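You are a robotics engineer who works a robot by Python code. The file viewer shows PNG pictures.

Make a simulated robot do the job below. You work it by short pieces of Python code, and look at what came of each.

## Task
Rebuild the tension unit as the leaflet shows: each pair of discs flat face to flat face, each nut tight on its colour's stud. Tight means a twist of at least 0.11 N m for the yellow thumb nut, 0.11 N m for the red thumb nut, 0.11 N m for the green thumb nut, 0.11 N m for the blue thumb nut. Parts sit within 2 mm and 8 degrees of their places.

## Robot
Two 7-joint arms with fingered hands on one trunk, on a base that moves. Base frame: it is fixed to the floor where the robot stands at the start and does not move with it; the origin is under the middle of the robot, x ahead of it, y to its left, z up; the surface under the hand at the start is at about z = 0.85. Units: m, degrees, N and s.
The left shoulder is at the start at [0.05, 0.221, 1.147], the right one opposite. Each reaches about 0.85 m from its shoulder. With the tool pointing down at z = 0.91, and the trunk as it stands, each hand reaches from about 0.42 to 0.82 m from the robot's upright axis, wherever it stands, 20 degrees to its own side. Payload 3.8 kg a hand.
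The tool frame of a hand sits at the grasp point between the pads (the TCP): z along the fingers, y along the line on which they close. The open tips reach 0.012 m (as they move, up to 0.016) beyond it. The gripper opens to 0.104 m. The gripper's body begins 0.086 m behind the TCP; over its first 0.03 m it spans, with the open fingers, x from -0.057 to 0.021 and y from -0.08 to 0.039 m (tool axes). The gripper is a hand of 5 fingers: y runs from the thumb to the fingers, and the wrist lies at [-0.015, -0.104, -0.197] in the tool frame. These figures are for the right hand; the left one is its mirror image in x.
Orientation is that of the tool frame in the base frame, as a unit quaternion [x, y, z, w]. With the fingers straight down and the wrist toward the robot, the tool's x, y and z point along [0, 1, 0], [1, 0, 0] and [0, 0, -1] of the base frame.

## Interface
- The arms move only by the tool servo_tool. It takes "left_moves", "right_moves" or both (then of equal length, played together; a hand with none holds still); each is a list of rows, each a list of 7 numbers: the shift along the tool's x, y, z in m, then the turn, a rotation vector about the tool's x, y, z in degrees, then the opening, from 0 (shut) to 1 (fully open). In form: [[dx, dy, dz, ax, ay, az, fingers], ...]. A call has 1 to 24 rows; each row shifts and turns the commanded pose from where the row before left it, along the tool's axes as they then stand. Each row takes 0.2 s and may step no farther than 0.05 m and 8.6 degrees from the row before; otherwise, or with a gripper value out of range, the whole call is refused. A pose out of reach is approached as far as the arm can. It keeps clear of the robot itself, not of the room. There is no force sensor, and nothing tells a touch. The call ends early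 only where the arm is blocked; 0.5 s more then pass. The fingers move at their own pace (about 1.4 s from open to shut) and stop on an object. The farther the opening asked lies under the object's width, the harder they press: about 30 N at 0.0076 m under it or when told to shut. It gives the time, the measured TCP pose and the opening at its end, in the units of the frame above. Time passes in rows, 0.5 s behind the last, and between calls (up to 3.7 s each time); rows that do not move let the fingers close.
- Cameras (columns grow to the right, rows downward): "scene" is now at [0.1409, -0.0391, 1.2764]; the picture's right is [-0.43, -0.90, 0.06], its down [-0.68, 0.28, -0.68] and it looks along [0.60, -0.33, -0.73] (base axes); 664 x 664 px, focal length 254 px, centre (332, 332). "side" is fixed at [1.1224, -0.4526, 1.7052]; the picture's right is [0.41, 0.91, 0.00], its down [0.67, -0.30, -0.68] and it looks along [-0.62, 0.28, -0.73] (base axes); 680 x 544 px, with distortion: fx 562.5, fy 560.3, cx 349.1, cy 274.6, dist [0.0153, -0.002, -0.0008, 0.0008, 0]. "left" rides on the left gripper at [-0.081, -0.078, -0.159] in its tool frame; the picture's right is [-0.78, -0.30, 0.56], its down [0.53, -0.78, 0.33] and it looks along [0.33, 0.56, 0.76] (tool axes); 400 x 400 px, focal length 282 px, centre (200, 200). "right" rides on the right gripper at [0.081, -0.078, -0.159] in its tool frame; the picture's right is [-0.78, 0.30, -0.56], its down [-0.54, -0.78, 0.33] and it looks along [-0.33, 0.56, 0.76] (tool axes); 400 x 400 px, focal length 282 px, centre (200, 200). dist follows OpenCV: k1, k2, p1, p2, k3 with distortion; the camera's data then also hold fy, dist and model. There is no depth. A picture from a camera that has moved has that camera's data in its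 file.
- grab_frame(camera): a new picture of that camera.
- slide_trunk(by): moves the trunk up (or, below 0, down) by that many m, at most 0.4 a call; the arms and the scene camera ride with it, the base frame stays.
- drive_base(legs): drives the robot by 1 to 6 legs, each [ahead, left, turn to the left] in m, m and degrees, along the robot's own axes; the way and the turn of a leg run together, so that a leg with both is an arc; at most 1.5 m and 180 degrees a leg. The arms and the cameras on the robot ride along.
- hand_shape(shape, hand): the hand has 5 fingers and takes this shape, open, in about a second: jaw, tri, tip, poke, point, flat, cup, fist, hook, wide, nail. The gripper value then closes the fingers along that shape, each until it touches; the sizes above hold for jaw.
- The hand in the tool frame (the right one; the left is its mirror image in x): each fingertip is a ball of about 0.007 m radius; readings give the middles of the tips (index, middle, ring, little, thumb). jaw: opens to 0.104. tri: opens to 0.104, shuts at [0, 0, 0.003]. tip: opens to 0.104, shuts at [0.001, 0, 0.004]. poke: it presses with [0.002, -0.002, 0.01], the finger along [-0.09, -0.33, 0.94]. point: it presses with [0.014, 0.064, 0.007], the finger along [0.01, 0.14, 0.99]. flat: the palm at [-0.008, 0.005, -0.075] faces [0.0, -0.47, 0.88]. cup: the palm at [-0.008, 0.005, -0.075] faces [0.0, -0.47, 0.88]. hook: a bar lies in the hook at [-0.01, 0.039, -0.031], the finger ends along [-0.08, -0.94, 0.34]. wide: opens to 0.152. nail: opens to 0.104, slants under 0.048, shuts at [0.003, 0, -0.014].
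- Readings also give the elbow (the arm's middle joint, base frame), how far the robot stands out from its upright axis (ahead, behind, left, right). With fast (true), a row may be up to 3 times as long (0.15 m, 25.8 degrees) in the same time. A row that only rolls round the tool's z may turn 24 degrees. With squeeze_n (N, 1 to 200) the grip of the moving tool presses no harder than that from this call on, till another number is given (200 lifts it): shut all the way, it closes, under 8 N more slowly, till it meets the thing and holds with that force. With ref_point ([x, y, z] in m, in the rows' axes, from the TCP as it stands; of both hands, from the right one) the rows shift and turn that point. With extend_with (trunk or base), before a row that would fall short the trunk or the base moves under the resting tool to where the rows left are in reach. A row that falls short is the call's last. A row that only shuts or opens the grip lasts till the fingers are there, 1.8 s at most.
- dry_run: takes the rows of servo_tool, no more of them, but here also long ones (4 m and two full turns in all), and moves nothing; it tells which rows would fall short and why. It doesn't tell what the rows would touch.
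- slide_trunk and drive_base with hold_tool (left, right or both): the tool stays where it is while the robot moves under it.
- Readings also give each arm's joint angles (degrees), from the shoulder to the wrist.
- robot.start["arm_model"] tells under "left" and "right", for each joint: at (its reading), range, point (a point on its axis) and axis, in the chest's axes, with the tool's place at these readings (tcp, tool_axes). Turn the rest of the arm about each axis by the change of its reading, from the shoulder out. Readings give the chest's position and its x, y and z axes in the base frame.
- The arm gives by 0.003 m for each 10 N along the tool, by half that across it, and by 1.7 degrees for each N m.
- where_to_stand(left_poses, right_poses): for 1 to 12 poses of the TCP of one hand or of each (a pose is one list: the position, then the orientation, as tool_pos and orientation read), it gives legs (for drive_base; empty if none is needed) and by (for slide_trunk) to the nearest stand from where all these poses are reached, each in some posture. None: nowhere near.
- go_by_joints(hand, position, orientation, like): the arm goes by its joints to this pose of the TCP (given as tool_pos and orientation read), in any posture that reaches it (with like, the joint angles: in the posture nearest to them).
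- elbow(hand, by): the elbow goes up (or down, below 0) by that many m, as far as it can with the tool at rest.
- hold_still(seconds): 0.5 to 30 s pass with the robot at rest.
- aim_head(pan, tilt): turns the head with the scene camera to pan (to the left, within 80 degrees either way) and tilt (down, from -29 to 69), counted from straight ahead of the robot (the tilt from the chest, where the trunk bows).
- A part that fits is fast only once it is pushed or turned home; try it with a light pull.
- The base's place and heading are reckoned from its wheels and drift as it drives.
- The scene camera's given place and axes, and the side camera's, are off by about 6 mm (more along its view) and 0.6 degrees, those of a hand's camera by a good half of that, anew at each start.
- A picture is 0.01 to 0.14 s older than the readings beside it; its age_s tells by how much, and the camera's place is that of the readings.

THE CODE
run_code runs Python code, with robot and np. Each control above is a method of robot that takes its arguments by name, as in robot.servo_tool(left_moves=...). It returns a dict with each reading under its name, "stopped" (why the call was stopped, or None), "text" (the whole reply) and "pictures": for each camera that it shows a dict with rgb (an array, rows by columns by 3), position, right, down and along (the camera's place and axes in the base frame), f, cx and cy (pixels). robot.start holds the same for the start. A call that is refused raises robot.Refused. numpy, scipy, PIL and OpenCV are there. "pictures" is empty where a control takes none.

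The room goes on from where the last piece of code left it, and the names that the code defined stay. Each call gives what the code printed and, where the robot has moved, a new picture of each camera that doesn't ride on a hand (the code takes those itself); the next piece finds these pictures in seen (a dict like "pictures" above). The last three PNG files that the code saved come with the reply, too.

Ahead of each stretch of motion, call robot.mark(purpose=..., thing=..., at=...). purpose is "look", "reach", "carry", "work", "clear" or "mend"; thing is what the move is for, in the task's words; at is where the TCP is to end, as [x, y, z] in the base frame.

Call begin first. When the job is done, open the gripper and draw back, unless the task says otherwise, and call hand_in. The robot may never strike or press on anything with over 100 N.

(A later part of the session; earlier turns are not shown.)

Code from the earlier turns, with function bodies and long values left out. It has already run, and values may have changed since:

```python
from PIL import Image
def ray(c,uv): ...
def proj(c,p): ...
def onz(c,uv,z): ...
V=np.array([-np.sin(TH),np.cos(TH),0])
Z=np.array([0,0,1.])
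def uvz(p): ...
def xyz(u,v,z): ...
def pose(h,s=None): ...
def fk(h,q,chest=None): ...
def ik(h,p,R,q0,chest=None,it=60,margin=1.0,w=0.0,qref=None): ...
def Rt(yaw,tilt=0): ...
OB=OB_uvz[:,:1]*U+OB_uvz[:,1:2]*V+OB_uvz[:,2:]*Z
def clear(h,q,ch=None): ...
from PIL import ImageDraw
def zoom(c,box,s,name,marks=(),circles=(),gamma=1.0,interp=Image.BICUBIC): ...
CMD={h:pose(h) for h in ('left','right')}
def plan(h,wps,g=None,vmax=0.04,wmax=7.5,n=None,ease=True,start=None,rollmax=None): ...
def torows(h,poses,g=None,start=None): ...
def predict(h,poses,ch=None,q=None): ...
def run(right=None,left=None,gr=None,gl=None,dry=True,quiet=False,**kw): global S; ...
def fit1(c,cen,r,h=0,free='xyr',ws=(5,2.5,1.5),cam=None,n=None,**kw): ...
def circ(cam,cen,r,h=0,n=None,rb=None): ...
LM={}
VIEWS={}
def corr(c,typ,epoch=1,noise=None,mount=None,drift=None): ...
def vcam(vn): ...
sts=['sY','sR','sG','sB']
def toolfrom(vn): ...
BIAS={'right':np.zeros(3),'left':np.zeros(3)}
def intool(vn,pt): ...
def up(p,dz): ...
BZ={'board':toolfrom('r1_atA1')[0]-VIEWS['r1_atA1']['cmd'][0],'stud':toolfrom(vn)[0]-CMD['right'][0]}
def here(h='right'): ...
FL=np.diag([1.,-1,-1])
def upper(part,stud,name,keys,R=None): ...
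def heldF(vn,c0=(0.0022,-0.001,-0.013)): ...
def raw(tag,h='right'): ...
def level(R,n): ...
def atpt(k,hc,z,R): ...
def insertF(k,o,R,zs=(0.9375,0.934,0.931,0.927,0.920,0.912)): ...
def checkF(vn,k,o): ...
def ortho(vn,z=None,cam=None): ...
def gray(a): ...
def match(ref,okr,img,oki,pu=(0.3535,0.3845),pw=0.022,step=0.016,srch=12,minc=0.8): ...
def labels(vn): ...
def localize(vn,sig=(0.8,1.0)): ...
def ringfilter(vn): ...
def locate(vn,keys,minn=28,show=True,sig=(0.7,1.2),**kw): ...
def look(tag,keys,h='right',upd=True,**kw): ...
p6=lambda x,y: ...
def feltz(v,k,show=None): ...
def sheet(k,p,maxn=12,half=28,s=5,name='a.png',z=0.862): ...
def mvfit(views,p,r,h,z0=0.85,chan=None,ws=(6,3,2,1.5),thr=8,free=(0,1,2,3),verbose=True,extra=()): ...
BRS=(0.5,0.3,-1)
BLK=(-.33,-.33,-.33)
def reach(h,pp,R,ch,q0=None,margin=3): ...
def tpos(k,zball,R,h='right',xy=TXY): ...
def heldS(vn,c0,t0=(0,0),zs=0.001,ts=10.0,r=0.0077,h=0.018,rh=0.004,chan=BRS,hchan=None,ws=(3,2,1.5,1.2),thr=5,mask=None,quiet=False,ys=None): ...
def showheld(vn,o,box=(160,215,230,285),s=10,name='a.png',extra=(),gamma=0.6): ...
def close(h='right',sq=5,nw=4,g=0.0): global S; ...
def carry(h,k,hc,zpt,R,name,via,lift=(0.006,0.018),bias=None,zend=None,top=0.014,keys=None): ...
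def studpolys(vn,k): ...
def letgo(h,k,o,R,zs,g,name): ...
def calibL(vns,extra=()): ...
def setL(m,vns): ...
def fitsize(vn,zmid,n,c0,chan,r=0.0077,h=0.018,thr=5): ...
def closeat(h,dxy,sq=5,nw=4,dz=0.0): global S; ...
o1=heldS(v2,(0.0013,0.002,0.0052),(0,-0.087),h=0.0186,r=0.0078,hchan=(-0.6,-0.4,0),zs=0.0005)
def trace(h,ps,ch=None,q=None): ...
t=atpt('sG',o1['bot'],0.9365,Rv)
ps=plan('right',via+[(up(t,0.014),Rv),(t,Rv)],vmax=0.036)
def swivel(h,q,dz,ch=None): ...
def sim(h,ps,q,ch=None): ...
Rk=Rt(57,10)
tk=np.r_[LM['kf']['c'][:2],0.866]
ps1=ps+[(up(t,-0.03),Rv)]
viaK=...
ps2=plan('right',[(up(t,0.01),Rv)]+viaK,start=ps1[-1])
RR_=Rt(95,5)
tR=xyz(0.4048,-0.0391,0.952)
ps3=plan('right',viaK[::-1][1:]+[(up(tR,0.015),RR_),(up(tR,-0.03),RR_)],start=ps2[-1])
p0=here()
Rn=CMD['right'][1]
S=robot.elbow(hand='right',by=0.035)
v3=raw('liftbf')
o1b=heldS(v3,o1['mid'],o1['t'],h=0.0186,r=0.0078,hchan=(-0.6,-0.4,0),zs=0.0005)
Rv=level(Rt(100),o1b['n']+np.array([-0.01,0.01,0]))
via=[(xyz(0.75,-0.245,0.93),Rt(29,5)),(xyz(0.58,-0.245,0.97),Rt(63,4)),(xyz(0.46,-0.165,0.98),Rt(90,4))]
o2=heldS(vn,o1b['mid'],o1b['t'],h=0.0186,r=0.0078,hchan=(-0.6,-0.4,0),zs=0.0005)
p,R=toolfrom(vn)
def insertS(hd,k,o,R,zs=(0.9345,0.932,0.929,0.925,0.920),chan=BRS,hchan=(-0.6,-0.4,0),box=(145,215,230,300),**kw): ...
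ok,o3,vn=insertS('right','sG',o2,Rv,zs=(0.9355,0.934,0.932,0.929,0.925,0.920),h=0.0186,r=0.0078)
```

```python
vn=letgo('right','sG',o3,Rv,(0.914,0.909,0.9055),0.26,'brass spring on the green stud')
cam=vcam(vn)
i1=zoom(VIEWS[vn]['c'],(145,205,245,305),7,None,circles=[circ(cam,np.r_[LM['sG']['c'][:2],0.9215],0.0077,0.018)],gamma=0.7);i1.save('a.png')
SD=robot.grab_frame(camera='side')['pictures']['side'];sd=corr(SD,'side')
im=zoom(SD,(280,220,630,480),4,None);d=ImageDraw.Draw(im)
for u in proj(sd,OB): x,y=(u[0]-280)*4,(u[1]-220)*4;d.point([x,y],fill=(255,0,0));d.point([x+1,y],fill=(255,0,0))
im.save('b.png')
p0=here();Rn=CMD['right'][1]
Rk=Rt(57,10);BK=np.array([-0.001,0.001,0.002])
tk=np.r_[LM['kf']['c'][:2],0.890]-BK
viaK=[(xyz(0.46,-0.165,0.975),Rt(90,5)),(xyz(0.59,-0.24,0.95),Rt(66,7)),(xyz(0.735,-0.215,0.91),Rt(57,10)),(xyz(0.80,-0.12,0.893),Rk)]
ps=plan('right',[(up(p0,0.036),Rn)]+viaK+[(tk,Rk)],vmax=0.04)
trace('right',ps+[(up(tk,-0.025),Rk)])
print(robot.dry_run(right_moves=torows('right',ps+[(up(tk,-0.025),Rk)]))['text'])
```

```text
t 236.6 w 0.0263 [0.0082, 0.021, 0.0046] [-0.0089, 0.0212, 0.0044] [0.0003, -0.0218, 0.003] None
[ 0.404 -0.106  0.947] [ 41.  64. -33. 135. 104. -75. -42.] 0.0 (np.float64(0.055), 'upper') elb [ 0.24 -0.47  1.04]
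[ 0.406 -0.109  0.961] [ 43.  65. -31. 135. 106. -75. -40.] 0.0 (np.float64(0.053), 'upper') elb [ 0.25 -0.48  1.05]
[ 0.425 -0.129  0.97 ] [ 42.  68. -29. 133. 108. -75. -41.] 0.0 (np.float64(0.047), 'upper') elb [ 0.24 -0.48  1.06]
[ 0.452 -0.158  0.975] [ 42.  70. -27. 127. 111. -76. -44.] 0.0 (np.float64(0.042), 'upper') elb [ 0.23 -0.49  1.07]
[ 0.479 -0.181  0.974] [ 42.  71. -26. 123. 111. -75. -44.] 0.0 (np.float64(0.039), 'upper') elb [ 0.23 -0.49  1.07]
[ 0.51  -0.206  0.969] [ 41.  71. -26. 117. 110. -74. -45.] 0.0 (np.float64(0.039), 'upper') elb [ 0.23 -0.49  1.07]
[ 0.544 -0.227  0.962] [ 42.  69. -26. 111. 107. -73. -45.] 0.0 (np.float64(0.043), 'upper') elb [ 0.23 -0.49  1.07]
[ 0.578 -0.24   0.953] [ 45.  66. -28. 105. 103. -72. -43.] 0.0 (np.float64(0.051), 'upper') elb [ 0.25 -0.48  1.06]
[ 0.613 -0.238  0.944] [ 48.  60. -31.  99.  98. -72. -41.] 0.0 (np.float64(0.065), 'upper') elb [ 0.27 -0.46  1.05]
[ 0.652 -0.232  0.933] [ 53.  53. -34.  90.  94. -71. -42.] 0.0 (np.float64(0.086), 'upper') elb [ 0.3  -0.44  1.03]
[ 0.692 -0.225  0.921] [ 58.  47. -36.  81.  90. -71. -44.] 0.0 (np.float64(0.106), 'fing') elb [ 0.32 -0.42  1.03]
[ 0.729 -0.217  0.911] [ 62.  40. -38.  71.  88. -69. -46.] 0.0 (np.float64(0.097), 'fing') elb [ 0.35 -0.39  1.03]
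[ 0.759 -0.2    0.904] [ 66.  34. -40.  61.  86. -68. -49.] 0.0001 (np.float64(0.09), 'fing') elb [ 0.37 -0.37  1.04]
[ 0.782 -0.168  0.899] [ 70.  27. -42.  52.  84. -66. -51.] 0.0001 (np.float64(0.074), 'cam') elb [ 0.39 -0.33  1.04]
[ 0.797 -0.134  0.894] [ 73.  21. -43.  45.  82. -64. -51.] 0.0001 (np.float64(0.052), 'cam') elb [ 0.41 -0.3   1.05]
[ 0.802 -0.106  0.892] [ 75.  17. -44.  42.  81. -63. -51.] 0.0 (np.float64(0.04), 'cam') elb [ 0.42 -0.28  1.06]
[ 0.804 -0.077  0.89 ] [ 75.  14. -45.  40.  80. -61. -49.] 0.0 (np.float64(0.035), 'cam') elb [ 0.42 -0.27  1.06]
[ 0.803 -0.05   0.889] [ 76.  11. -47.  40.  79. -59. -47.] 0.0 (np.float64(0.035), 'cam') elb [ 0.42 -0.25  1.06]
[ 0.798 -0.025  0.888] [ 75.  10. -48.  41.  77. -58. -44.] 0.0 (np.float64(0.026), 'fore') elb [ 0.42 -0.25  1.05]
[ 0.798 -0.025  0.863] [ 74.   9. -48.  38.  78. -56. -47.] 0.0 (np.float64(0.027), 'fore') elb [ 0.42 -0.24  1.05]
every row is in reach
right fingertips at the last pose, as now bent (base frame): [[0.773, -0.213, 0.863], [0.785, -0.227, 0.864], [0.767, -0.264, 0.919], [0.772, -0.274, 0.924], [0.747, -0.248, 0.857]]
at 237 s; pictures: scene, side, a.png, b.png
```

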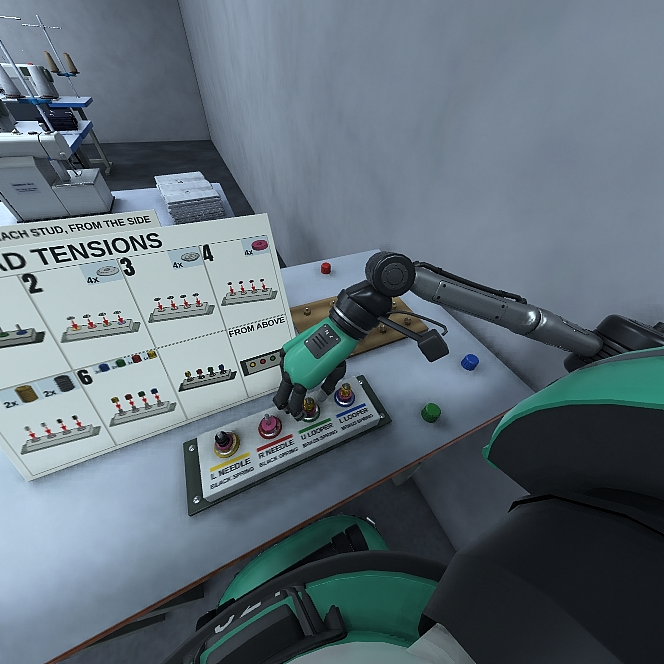

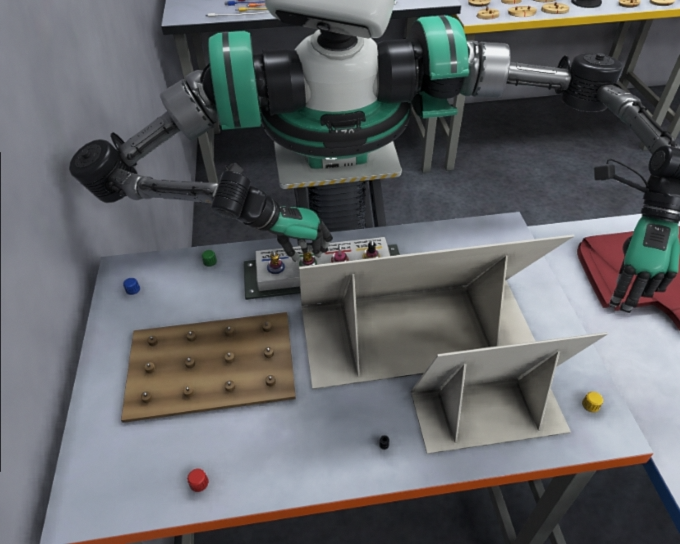

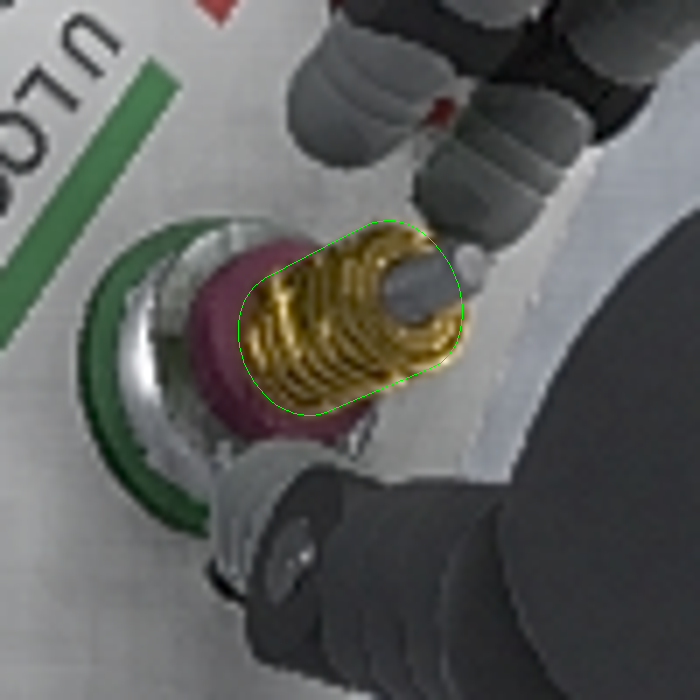

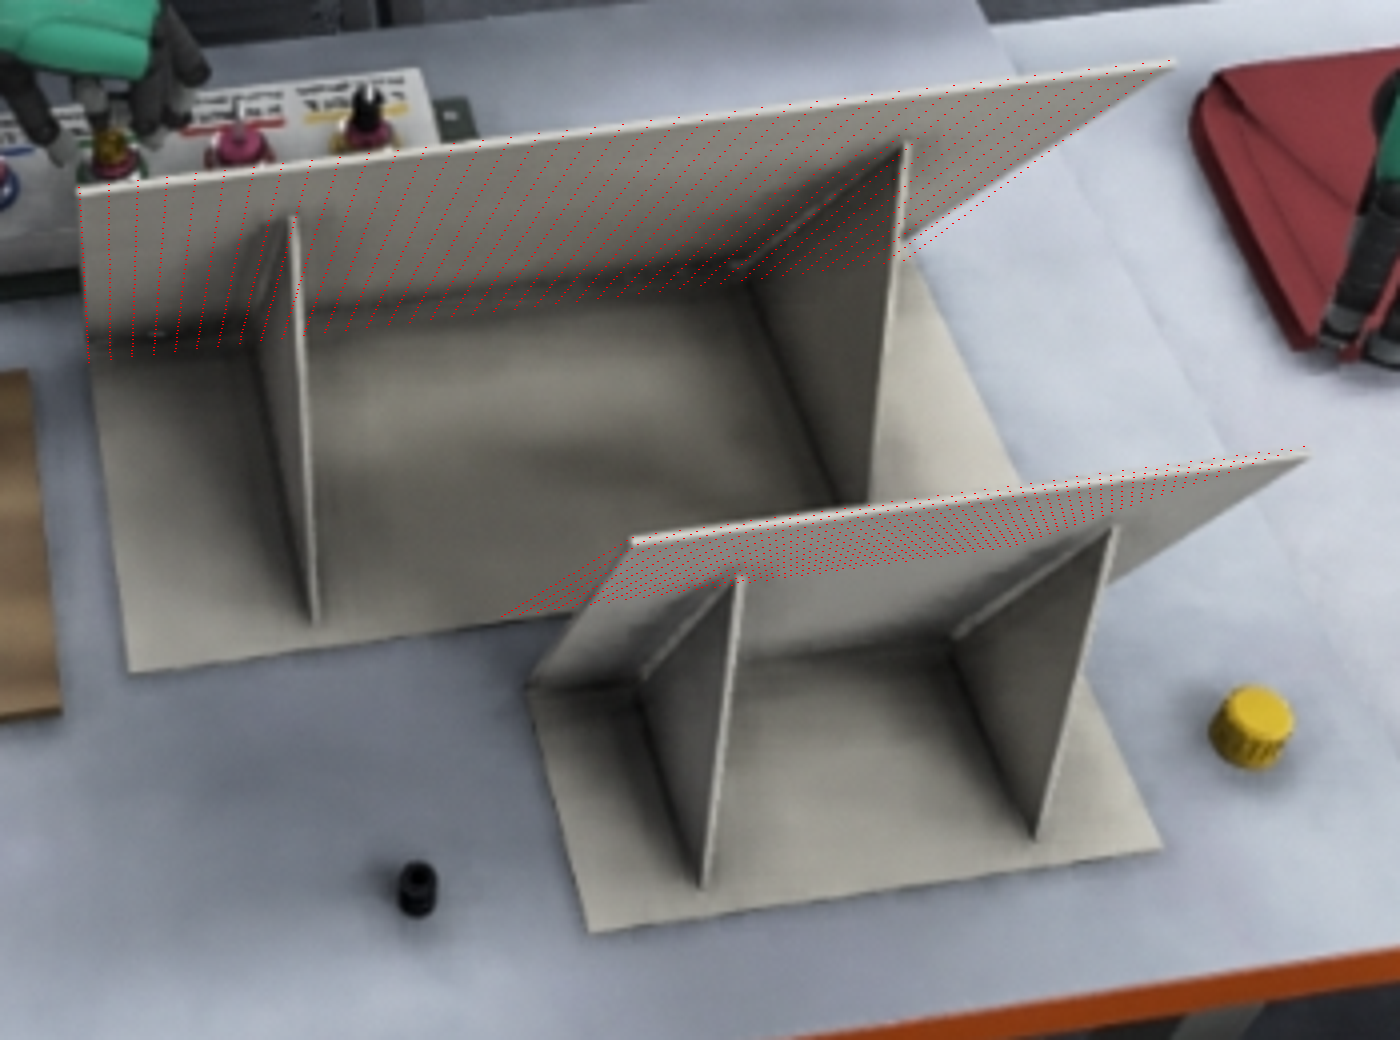

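```python
zz=lambda x,y:(280+x/4,220+y/4)
def onv(c,uv,v):
    o,d=ray(c,uv);return o+d*(v-o@V)/(d@V)
gb=onz(sd,zz(317,622),0.853);gt=onv(sd,zz(295,218),gb@V);g0=onz(sd,zz(250,345),0.853)
print('gusset',uvz(gb),uvz(gt),uvz(g0))
gb2=onz(sd,zz(870,545),0.853);print(uvz(gb2))
c2b=onz(sd,zz(528,688),0.853);c2t=onv(sd,zz(632,540),c2b@V);print('card2',uvz(c2b),uvz(c2t),'plate',uvz(onz(sd,zz(590,932),0.853)),uvz(onz(sd,zz(1160,846),0.853)),'left top',uvz(onz(sd,zz(1307,457),c2t[2])))
print('plate1',uvz(onz(sd,zz(130,672),0.853)))
def tri_pts(a,b,c,n=22): return np.array([a+(b-a)*i/n+(c-a)*j/n for i in range(n+1) for j in range(n+1-i)])
c2bl=c2b+0.237*V;c2tl=c2t+0.237*V
OB=np.r_[OB[:2500],tri_pts(g0,gb,gt),tri_pts(c2b,c2t,c2bl,28),tri_pts(c2tl,c2t,c2bl,28)]
trace('right',ps[-8:]+[(up(tk,-0.025),Rk)],q=[62,40,-38,71,88,-69,-46])
```

```text
gusset [ 0.6614 -0.0419  0.853 ] [ 0.6002 -0.0419  1.0517] [ 0.4974 -0.0472  0.853 ]
[0.6609 0.2137 0.853 ]
card2 [0.7093 0.0426 0.853 ] [0.7876 0.0426 1.074 ] plate [0.8224 0.0408 0.853 ] [0.8228 0.28   0.853 ] left top [0.7909 0.2827 1.074 ]
plate1 [ 0.6737 -0.1269  0.853 ]
[ 0.729 -0.217  0.911] [ 62.  41. -38.  71.  88. -69. -46.] 0.0001 (np.float64(0.097), 'fing') elb [ 0.35 -0.39  1.03]
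[ 0.759 -0.2    0.904] [ 66.  34. -40.  61.  86. -68. -49.] 0.0001 (np.float64(0.09), 'fing') elb [ 0.37 -0.37  1.04]
[ 0.782 -0.168  0.899] [ 70.  27. -42.  52.  84. -66. -51.] 0.0001 (np.float64(0.074), 'cam') elb [ 0.39 -0.33  1.04]
[ 0.797 -0.134  0.894] [ 73.  21. -43.  45.  83. -64. -51.] 0.0001 (np.float64(0.052), 'cam') elb [ 0.41 -0.3   1.05]
[ 0.802 -0.106  0.892] [ 75.  17. -44.  42.  81. -63. -51.] 0.0 (np.float64(0.04), 'cam') elb [ 0.42 -0.28  1.06]
[ 0.804 -0.077  0.89 ] [ 75.  14. -45.  40.  80. -61. -49.] 0.0 (np.float64(0.035), 'cam') elb [ 0.42 -0.27  1.06]
[ 0.803 -0.05   0.889] [ 76.  11. -47.  40.  79. -59. -47.] 0.0 (np.float64(0.035), 'cam') elb [ 0.42 -0.25  1.06]
[ 0.798 -0.025  0.888] [ 75.  10. -48.  41.  77. -58. -43.] 0.0 (np.float64(0.026), 'fore') elb [ 0.42 -0.25  1.05]
[ 0.798 -0.025  0.863] [ 74.   9. -48.  38.  78. -56. -47.] 0.0 (np.float64(0.027), 'fore') elb [ 0.42 -0.24  1.05]
at 237 s; pictures: none, as the robot has not moved
```

```python
robot.mark(purpose='reach',thing='black spring for the red stud',at=[float(x) for x in np.round(np.r_[LM['kf']['c'][:2],0.866],3)])
BIAS['right']=BK.copy()
run(ps,gr=[0.26]*3+[0.23]*(len(ps)-3))
print(uvz(np.array(S['right_elbow'])))
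vn=raw('hovkf');cam=vcam(vn)
f=fit1(VIEWS[vn]['c'],LM['kf']['c'],0.0076,0.018,free='xy',cam=cam,chan=BLK,ws=(7,4,2,1.5),thr=5);print(uvz(f['c']),uvz(LM['kf']['c']),f['n'],f['rms'])
zoom(VIEWS[vn]['c'],(0,0,400,400),3,'a.png',circles=[circ(cam,f['c'],0.0076,0.018)],gamma=0.8);print(intool(vn,f['c']))
```

```text
right t 241.1 uvz [ 0.7972 -0.0251  0.8888] err mm [-0.8 -0.1  0.8] deg [-0.28  0.09 -0.06] w 0.024 q [75.5, 10.0, -48.4, 41.9, 77.2, -58.1, -42.7]
[ 0.4204 -0.2463  1.0562]
[ 0.7965 -0.0253  0.868 ] [ 0.7968 -0.0244  0.868 ] 64 0.23232069545778117
[ 0.0005 -0.0041  0.0204]
at 241 s; pictures: scene, side, a.png
```

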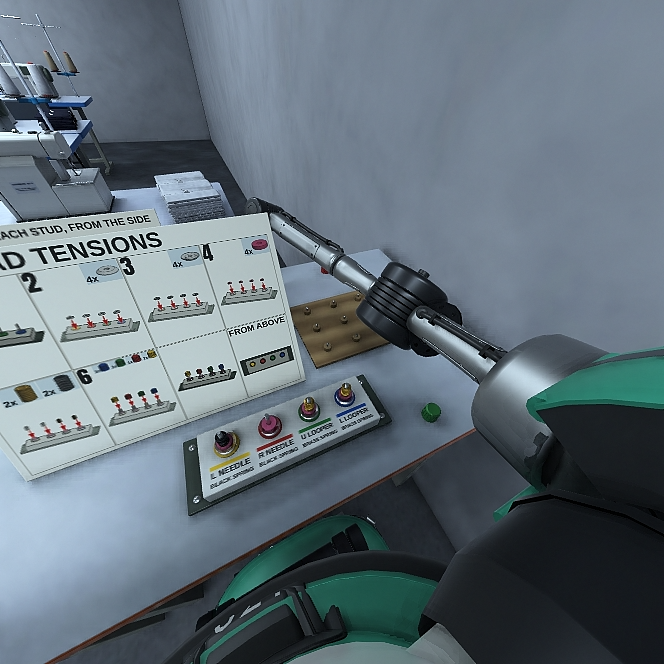

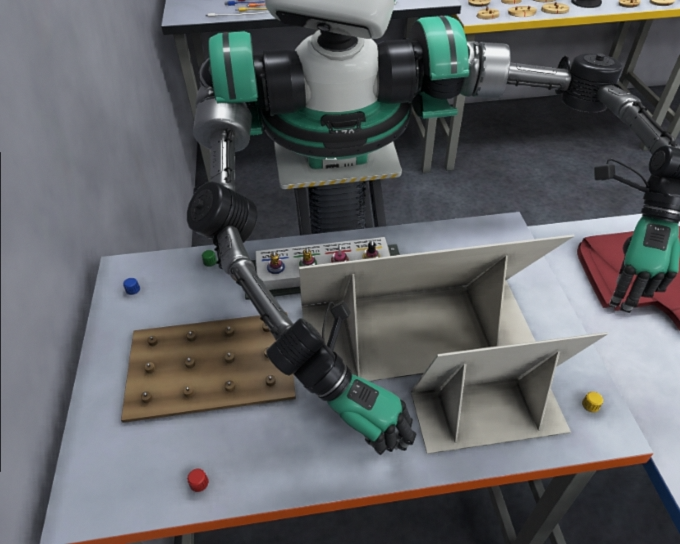

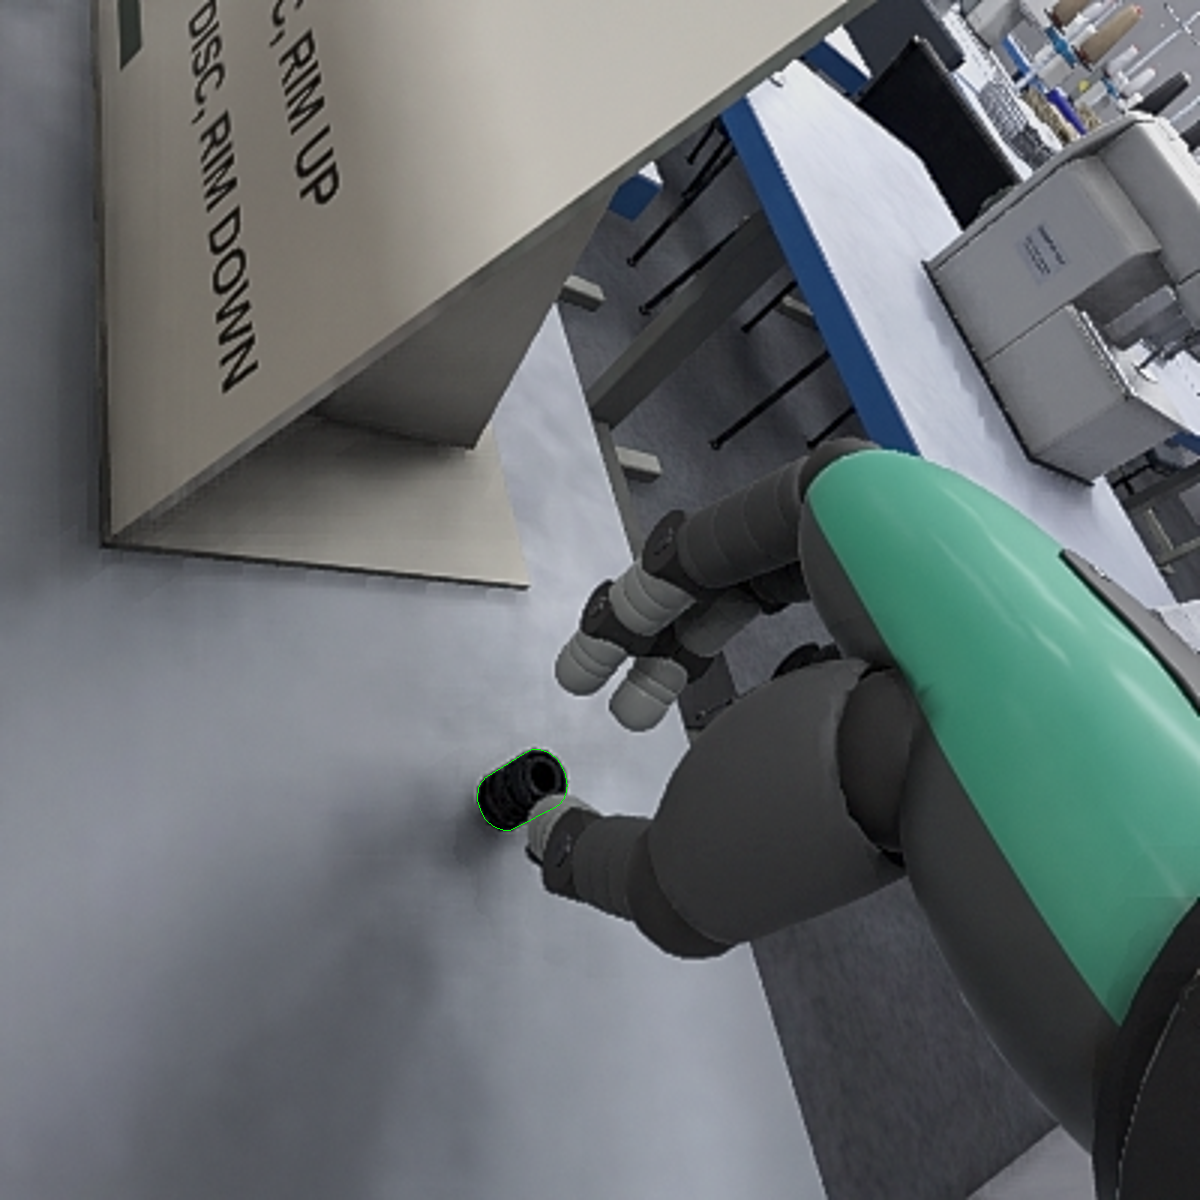

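```python
LM['kf']['c']=f['c'].copy();p,R=toolfrom(vn);BIAS['right']=p-CMD['right'][0]+np.array([0,0,0.0004])
t=tpos('kf',0.8625,Rk,xy=(0.0005,0.0015))
run([(up(t,d),Rk) for d in (0.015,0.007,0.002,0.0)],dry=False)
v1=raw('atkf');p,R=toolfrom(v1);n0=FL@(R.T@Z)
m0=intool(v1,LM['kf']['c']-[0,0,0.009]);print(m0,S['right_fingertips'])
o=heldS(v1,m0,n0[:2]/n0[2],chan=BLK,zs=0.0007,thr=3,r=0.0076,h=0.0183);showheld(v1,o,gamma=0.5)
fitsize(v1,m0[2],R.T@Z,o['bot'],BLK,thr=3)
```

```text
right t 242.1 uvz [ 0.7965 -0.0273  0.8657] err mm [-0.1 -0.   1.2] deg [-0.22 -0.06 -0.06] w 0.0241 q [73.5, 9.6, -47.9, 40.6, 77.3, -56.5, -45.1]
[0.0011 0.0005 0.0069] [[0.0084, 0.0187, 0.0038], [-0.0098, 0.0189, 0.0036], [-0.0251, -0.0068, -0.0551], [-0.0367, -0.0077, -0.0621], [-0.0003, -0.0207, 0.0028]]
mid [0.0008 0.0017 0.0069] bot [0.0008 0.0001 0.0159] n [-0.0061  0.1761 -0.9844] tilt 10.1 inl 137 145
r94_atkf bottom xy [0.8 0.1] r,h [ 7.59 18.38]
at 242 s; pictures: scene, side, a.png
```

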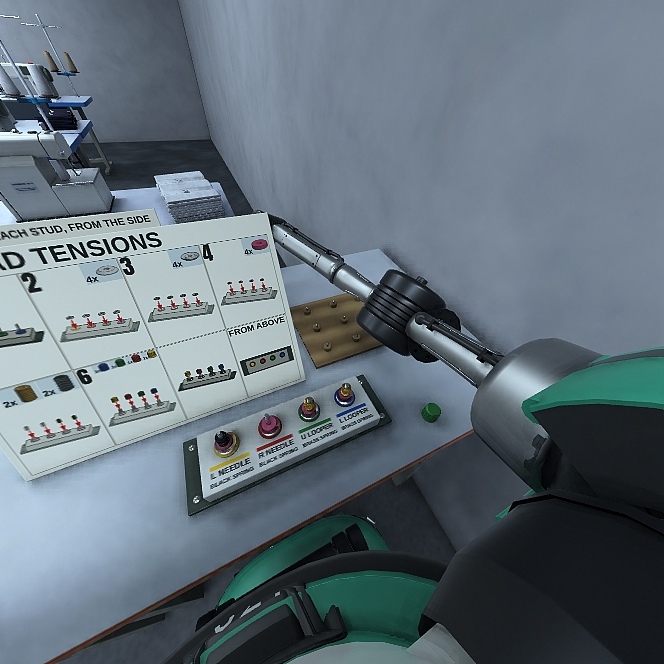

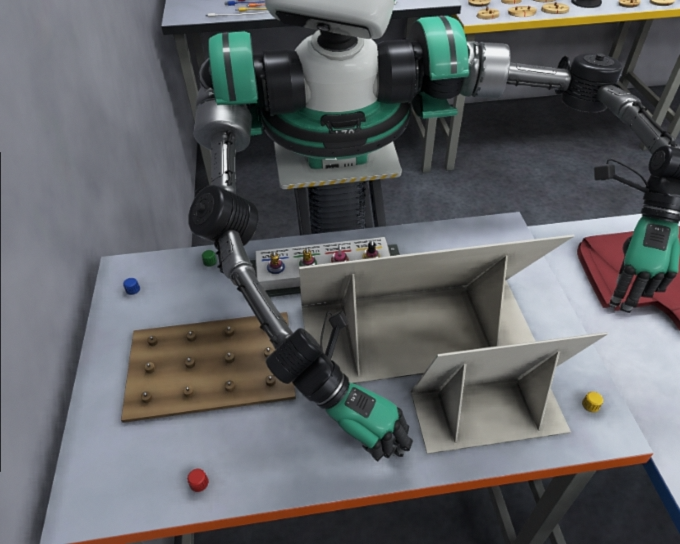

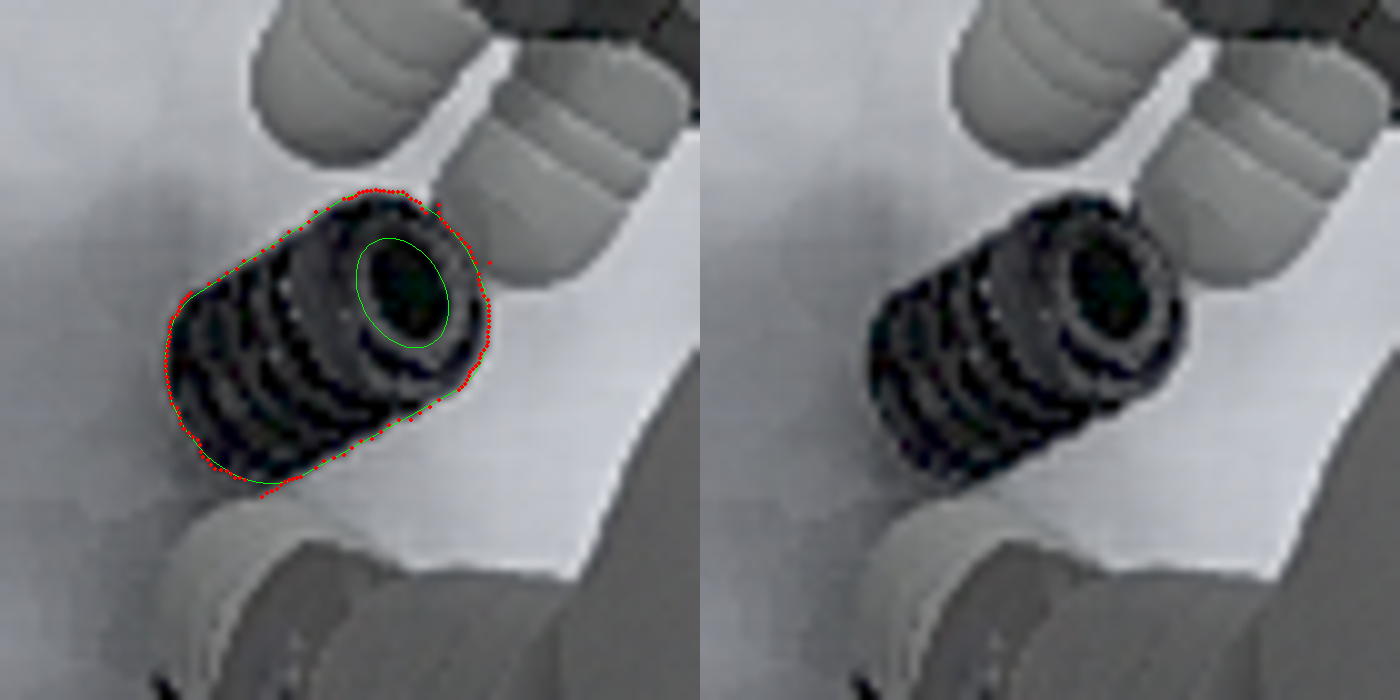

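```python
close('right',sq=5,nw=4)
v2=raw('shutkf')
o1=heldS(v2,o['mid'],o['t'],chan=BLK,zs=0.0005,thr=3,r=0.0076,h=0.0183);showheld(v2,o1,gamma=0.5)
```

```text
t 243.8 w 0.0072 [0.0086, 0.0091, 0.0042] [-0.0081, 0.0096, 0.004] [-0.0004, -0.0143, 0.0031] None
mid [-0.0018  0.0016  0.0068] bot [-0.0015  0.0007  0.0159] n [-0.035   0.0909 -0.9952] tilt 5.6 inl 108 116
at 244 s; pictures: scene, side, a.png
```

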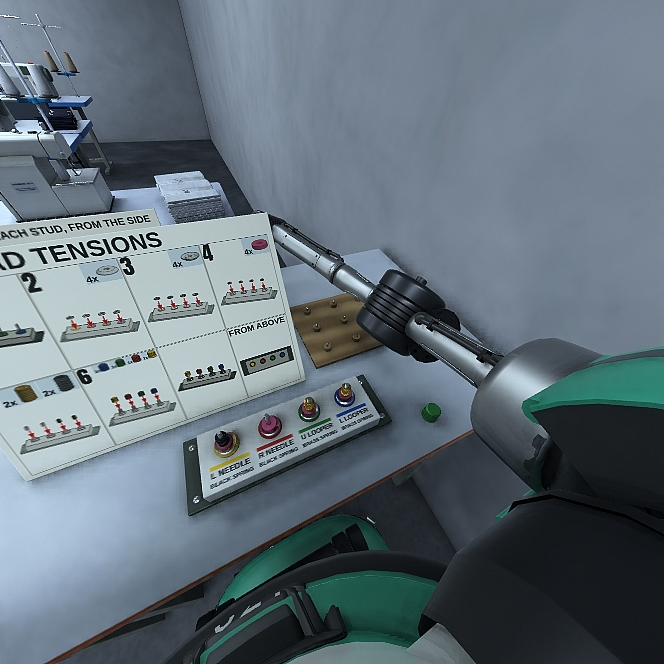

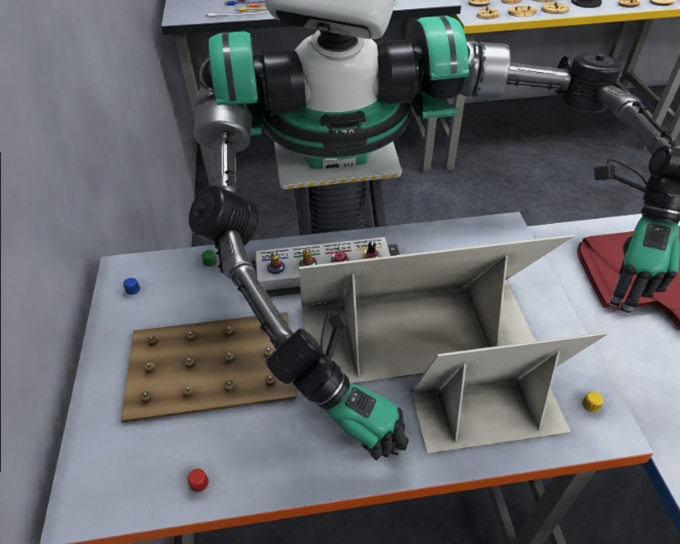

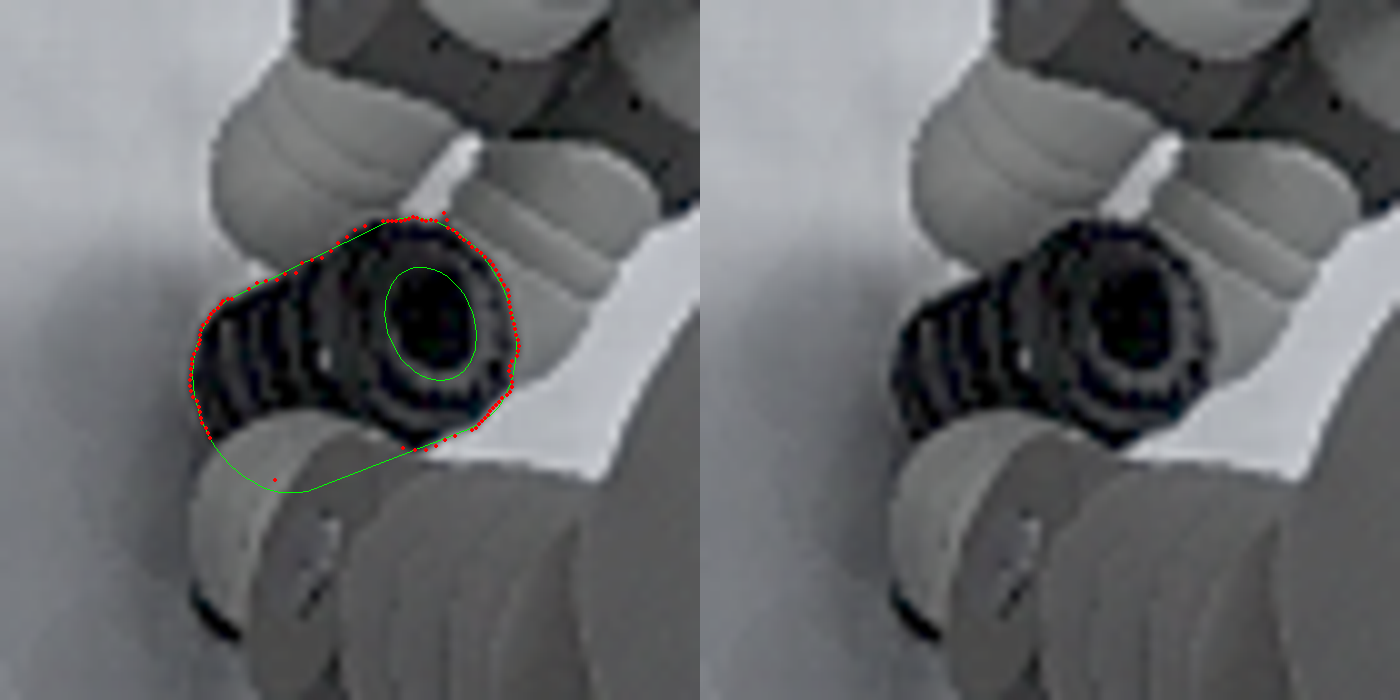

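```python
Rv=level(Rt(97),o1['n'])
via=[(xyz(0.801,-0.06,0.891),Rk),(xyz(0.797,-0.125,0.897),Rk),(xyz(0.735,-0.215,0.92),Rt(57,10)),(xyz(0.59,-0.24,0.955),Rt(66,7)),(xyz(0.455,-0.16,0.978),Rt(90,5))]
t=atpt('sR',o1['bot'],0.937,Rv);p0=here()
ps=plan('right',via+[(up(t,0.014),Rv)],start=(up(p0,0.018),Rk),vmax=0.036)
print(len(ps),sim('right',ps+[(up(t,-0.03),Rv)],np.array(S['right_joint angles'])))
vn=carry('right','sR',o1['bot'],0.937,Rv,'black spring on the red stud',via,lift=(0.006,0.018),bias=np.array([-0.0006,-0.0005,0.001]))
o2=heldS(vn,o1['mid'],o1['t'],chan=BLK,zs=0.0005,thr=3,r=0.0076,h=0.0183)
p,R=toolfrom(vn);print('bot - stud',uvz(p+R@o2['bot']-LM['sR']['c']),'axis',uvz(R@o2['n']),S['right_fingertips'],uvz(np.array(S['right_elbow'])))
showheld(vn,o2,box=(145,215,230,300),s=9,extra=studpolys(vn,'sR'),gamma=0.5)
```

```text
21 (array([ 44.962 ,  52.522 , -43.4858, 135.9842,  87.8508, -72.533 , -29.96  ]), (0.032, 'cam', array([ 0.8 , -0.05,  0.89])), np.float64(0.0), np.float64(1.005), array([ 0.28, -0.44,  1.01]))
25 [ 49.  51. -42. 136.  91. -75. -27.] 0.0 (np.float64(0.028), 'fore')
Traceback (most recent call last):
  File "code135", line 6, in <module>
    vn=carry('right','sR',o1['bot'],0.937,Rv,'black spring on the red stud',via,lift=(0.006,0.018),bias=np.array([-0.0006,-0.0005,0.001]))
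  File "code108", line 10, in carry
    run(**{h:ps})
    ~~~^^^^^^^^^^
  File "code14", line 44, in run
    d=robot.dry_run(**a)
Refused: the rows must be a list of 1 to 24 entries
at 244 s; pictures: none, as the robot has not moved
```

```python
def carry(h,k,hc,zpt,R,name,via,lift=(0.006,0.018),bias=None,zend=None,top=0.014,keys=None,vmax=0.036):
    tgt=atpt(k,hc,zpt,R);robot.mark(purpose='carry',thing=name,at=[float(x) for x in np.round(np.r_[tgt[:2],zend or tgt[2]-0.03],3)])
    b=BZ['stud'] if bias is None else bias
    p0=here(h);R0=CMD[h][1];t=tgt-b
    ps=[(up(p0,d),R0) for d in lift]
    ps+=plan(h,list(via)+[(up(t,top),R)],start=ps[-1] if ps else None,vmax=vmax)+[(up(t,0.004),R),(t,R)]
    q,e,cl=predict(h,ps);print(len(ps),q,e,cl);assert cl[0]>0.008
    BIAS[h]=b.copy()
    run(**{h:ps})
    vn=look('over'+k,keys or [s for s in sts if s!=k],h=h,sig=(0.7,1.0))
    print('stud tip in tool',intool(vn,np.r_[LM[k]['c'][:2],0.9325]))
    return vn
vn=carry('right','sR',o1['bot'],0.937,Rv,'black spring on the red stud',via,lift=(0.006,0.018),bias=np.array([-0.0006,-0.0005,0.001]),vmax=0.039)
o2=heldS(vn,o1['mid'],o1['t'],chan=BLK,zs=0.0005,thr=3,r=0.0076,h=0.0183)
p,R=toolfrom(vn);print('bot - stud',uvz(p+R@o2['bot']-LM['sR']['c']),'axis',uvz(R@o2['n']),S['right_fingertips'],uvz(np.array(S['right_elbow'])))
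showheld(vn,o2,box=(145,215,230,300),s=9,extra=studpolys(vn,'sR'),gamma=0.5)
```

```text
24 [ 49.  51. -42. 136.  91. -75. -27.] 0.0001 (np.float64(0.028), 'fore')
right t 249.1 uvz [ 0.4042 -0.0397  0.9499] err mm [ 0.7  1.1 -1.8] deg [-0.14 -0.23 -0.33] w 0.0082 q [49.4, 51.3, -42.0, 136.6, 90.6, -75.2, -26.3]
sY [ 0.  -0.3] 36 0.19 | sG [0.1 0. ] 61 0.2 | 
r96_oversR labels 11 0.03 noise [-0.8 -1.9  1.1  0.1 -0.  -0.7] tool [ 0.4041 -0.0419  0.9511] bias [ 0.5 -1.  -0.7] rot [-0.07 -0.12 -0.21]
stud tip in tool [-0.0004  0.001   0.0187]
mid [-0.0022  0.0012  0.0068] bot [-0.0021 -0.0002  0.0158] n [-0.0092  0.1544 -0.988 ] tilt 8.9 inl 93 120
bot - stud [ 0.0018 -0.0012  0.0458] axis [-0.0352  0.061   0.9975] [[0.0079, 0.0091, 0.003], [-0.0081, 0.0096, 0.004], [-0.0255, -0.0048, -0.0642], [-0.0363, -0.0066, -0.0695], [0.0005, -0.0131, 0.0031]] [ 0.293  -0.434   1.0146]
at 249 s; pictures: scene, side, a.png
```

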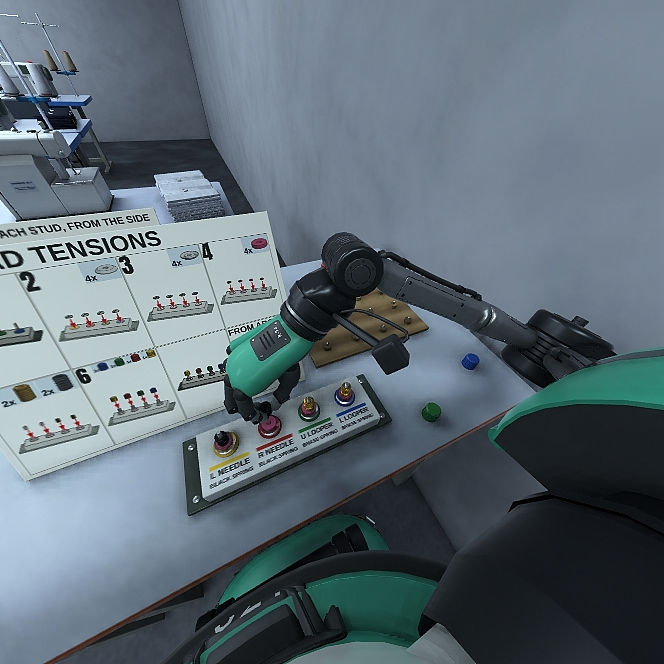

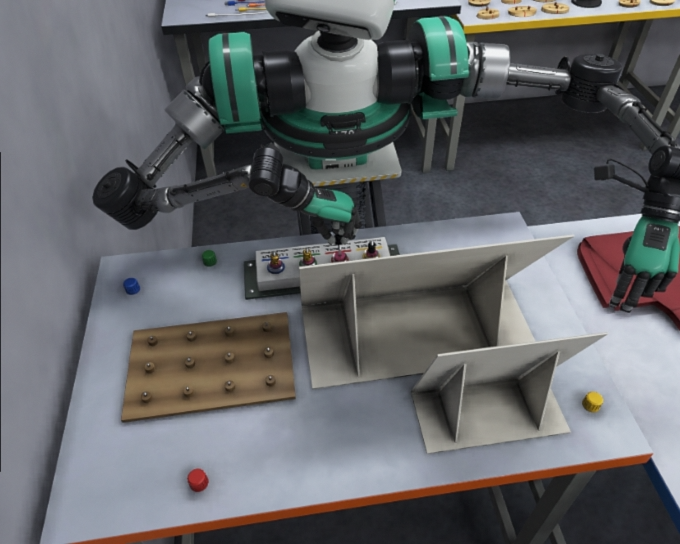

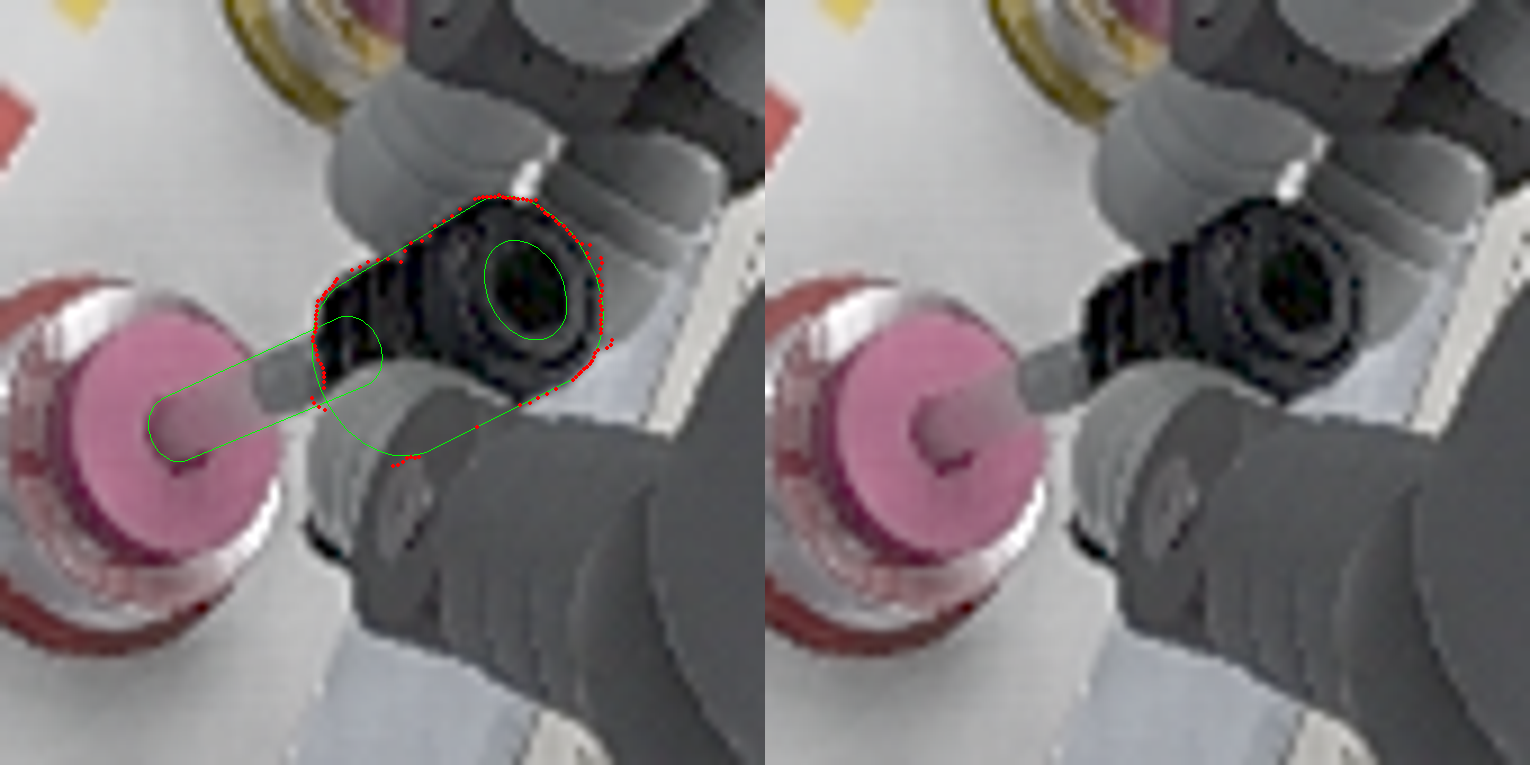

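```python
def pmask(poly):
    m=Image.new('L',(400,400),0);ImageDraw.Draw(m).polygon([tuple(p) for p in poly],fill=1);return np.asarray(m)>0
TM=pmask([(170,258),(181,258),(186,254),(194,253.5),(203,259.5),(230,262),(230,300),(170,300)])
o2=heldS(vn,o1['mid'],o1['t'],chan=BLK,zs=0.0005,thr=8,r=0.0076,h=0.0183,mask=TM)
p,R=toolfrom(vn);print('bot - stud',uvz(p+R@o2['bot']-LM['sR']['c']),'axis',uvz(R@o2['n']))
Rv=level(Rt(97),0.5*(o2['n']+o1['n']))
ok,o3,vn=insertS('right','sR',o2,Rv,zs=(0.9355,0.934,0.932,0.929,0.925,0.920),h=0.0183,r=0.0076,chan=BLK,hchan=None,thr=8,mask=TM)
print(ok)
```

```text
mid [-0.0022  0.0017  0.0068] bot [-0.0021  0.0009  0.0159] n [-0.0076  0.079  -0.9968] tilt 4.5 inl 87 98
bot - stud [ 0.0016 -0.0001  0.0458] axis [-0.0281 -0.0146  0.9995]
right t 250.7 uvz [ 0.4027 -0.0398  0.9345] err mm [ 0.5  0.9 -1.9] deg [0.05 0.07 0.03] w 0.0084 q [47.6, 51.4, -43.4, 135.8, 89.4, -74.4, -27.9]
mid [-0.0028  0.0022  0.0068] bot [-0.0029  0.0014  0.0159] n [ 0.0164  0.0835 -0.9964] tilt 4.9 inl 97 103
bot - stud [0.0013 0.0009 0.0303] dw 0.0002 moved [-0.6  0.5 -0. ]
True
at 251 s; pictures: scene, side, a.png
```

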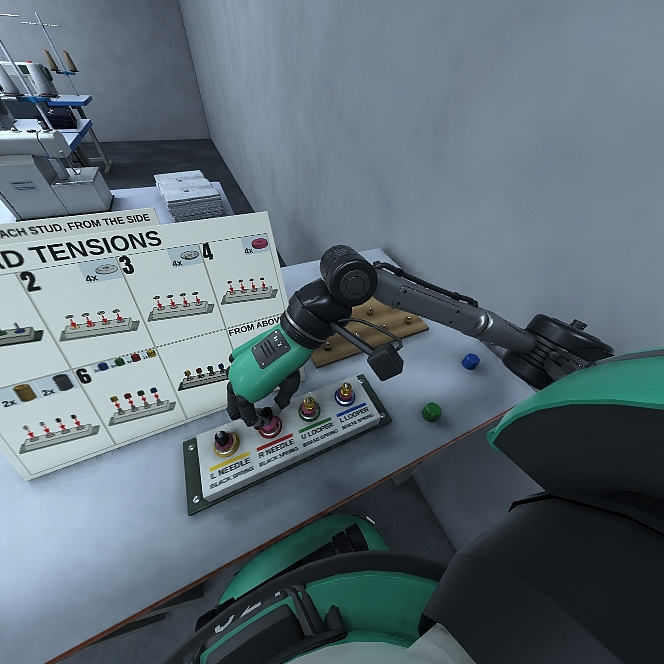

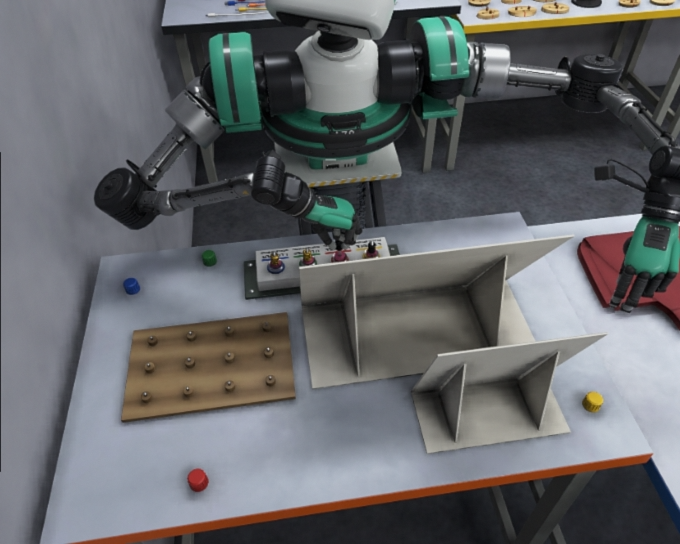

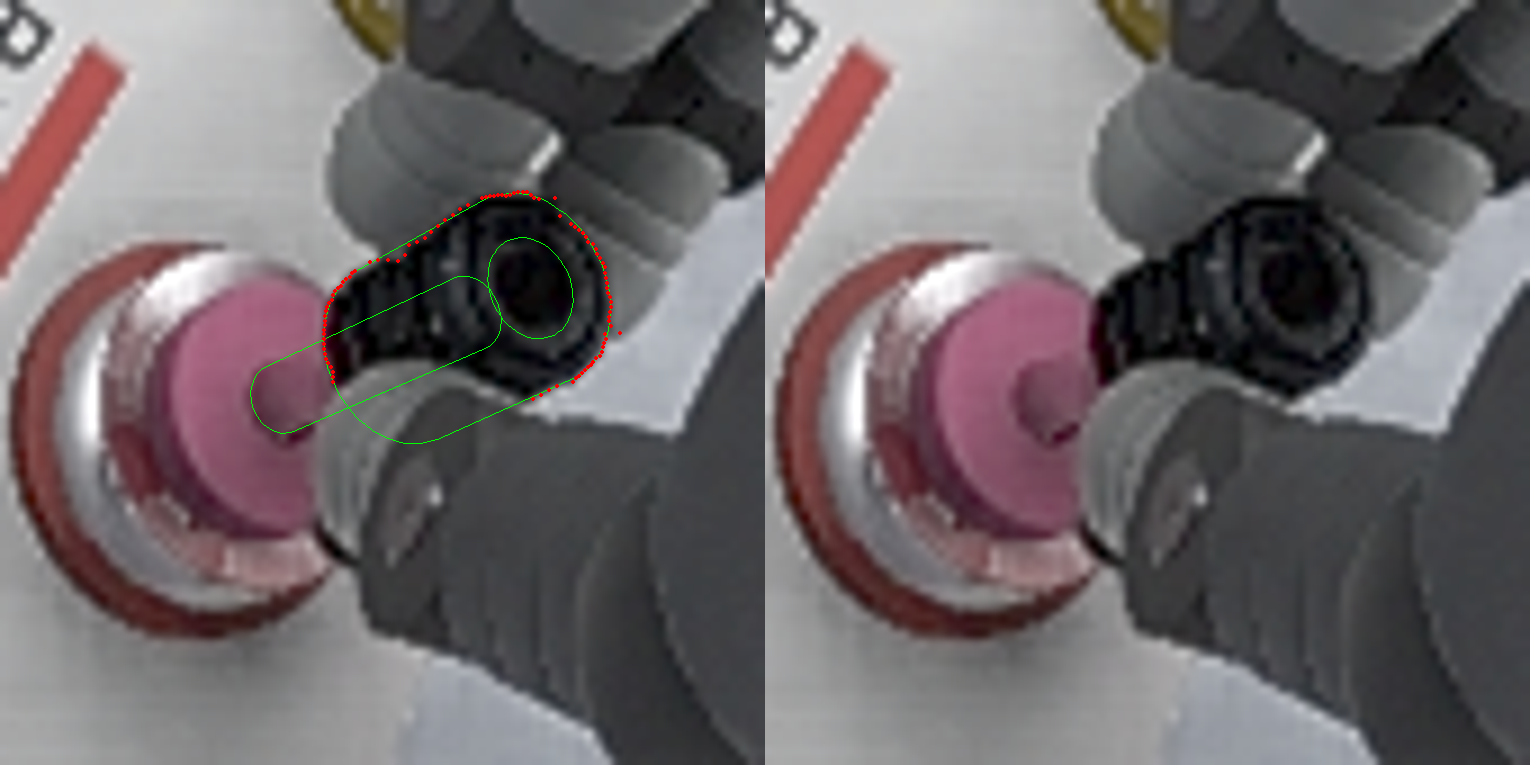

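```python
vn=letgo('right','sR',o2,Rv,(0.914,0.909,0.906),0.26,'black spring on the red stud')
cam=vcam(vn)
zoom(VIEWS[vn]['c'],(0,0,400,400),3,'a.png',circles=[circ(cam,np.r_[LM[k]['c'][:2],0.9215],0.0077,0.018) for k in sts],gamma=0.7)
SC=robot.grab_frame(camera='scene')['pictures']['scene'];sc=corr(SC,'scene')
zoom(SC,(180,360,400,500),7,'b.png',gamma=0.8);
zoom(SC,(0,200,320,480),4,'c.png',gamma=0.9);
```

```text
t 253.1 w 0.0272 [0.0089, 0.0201, 0.0043] [-0.0086, 0.0212, 0.0036] [-0.0008, -0.0212, 0.0032] None
at 253 s; pictures: scene, side, a.png, b.png, c.png
```

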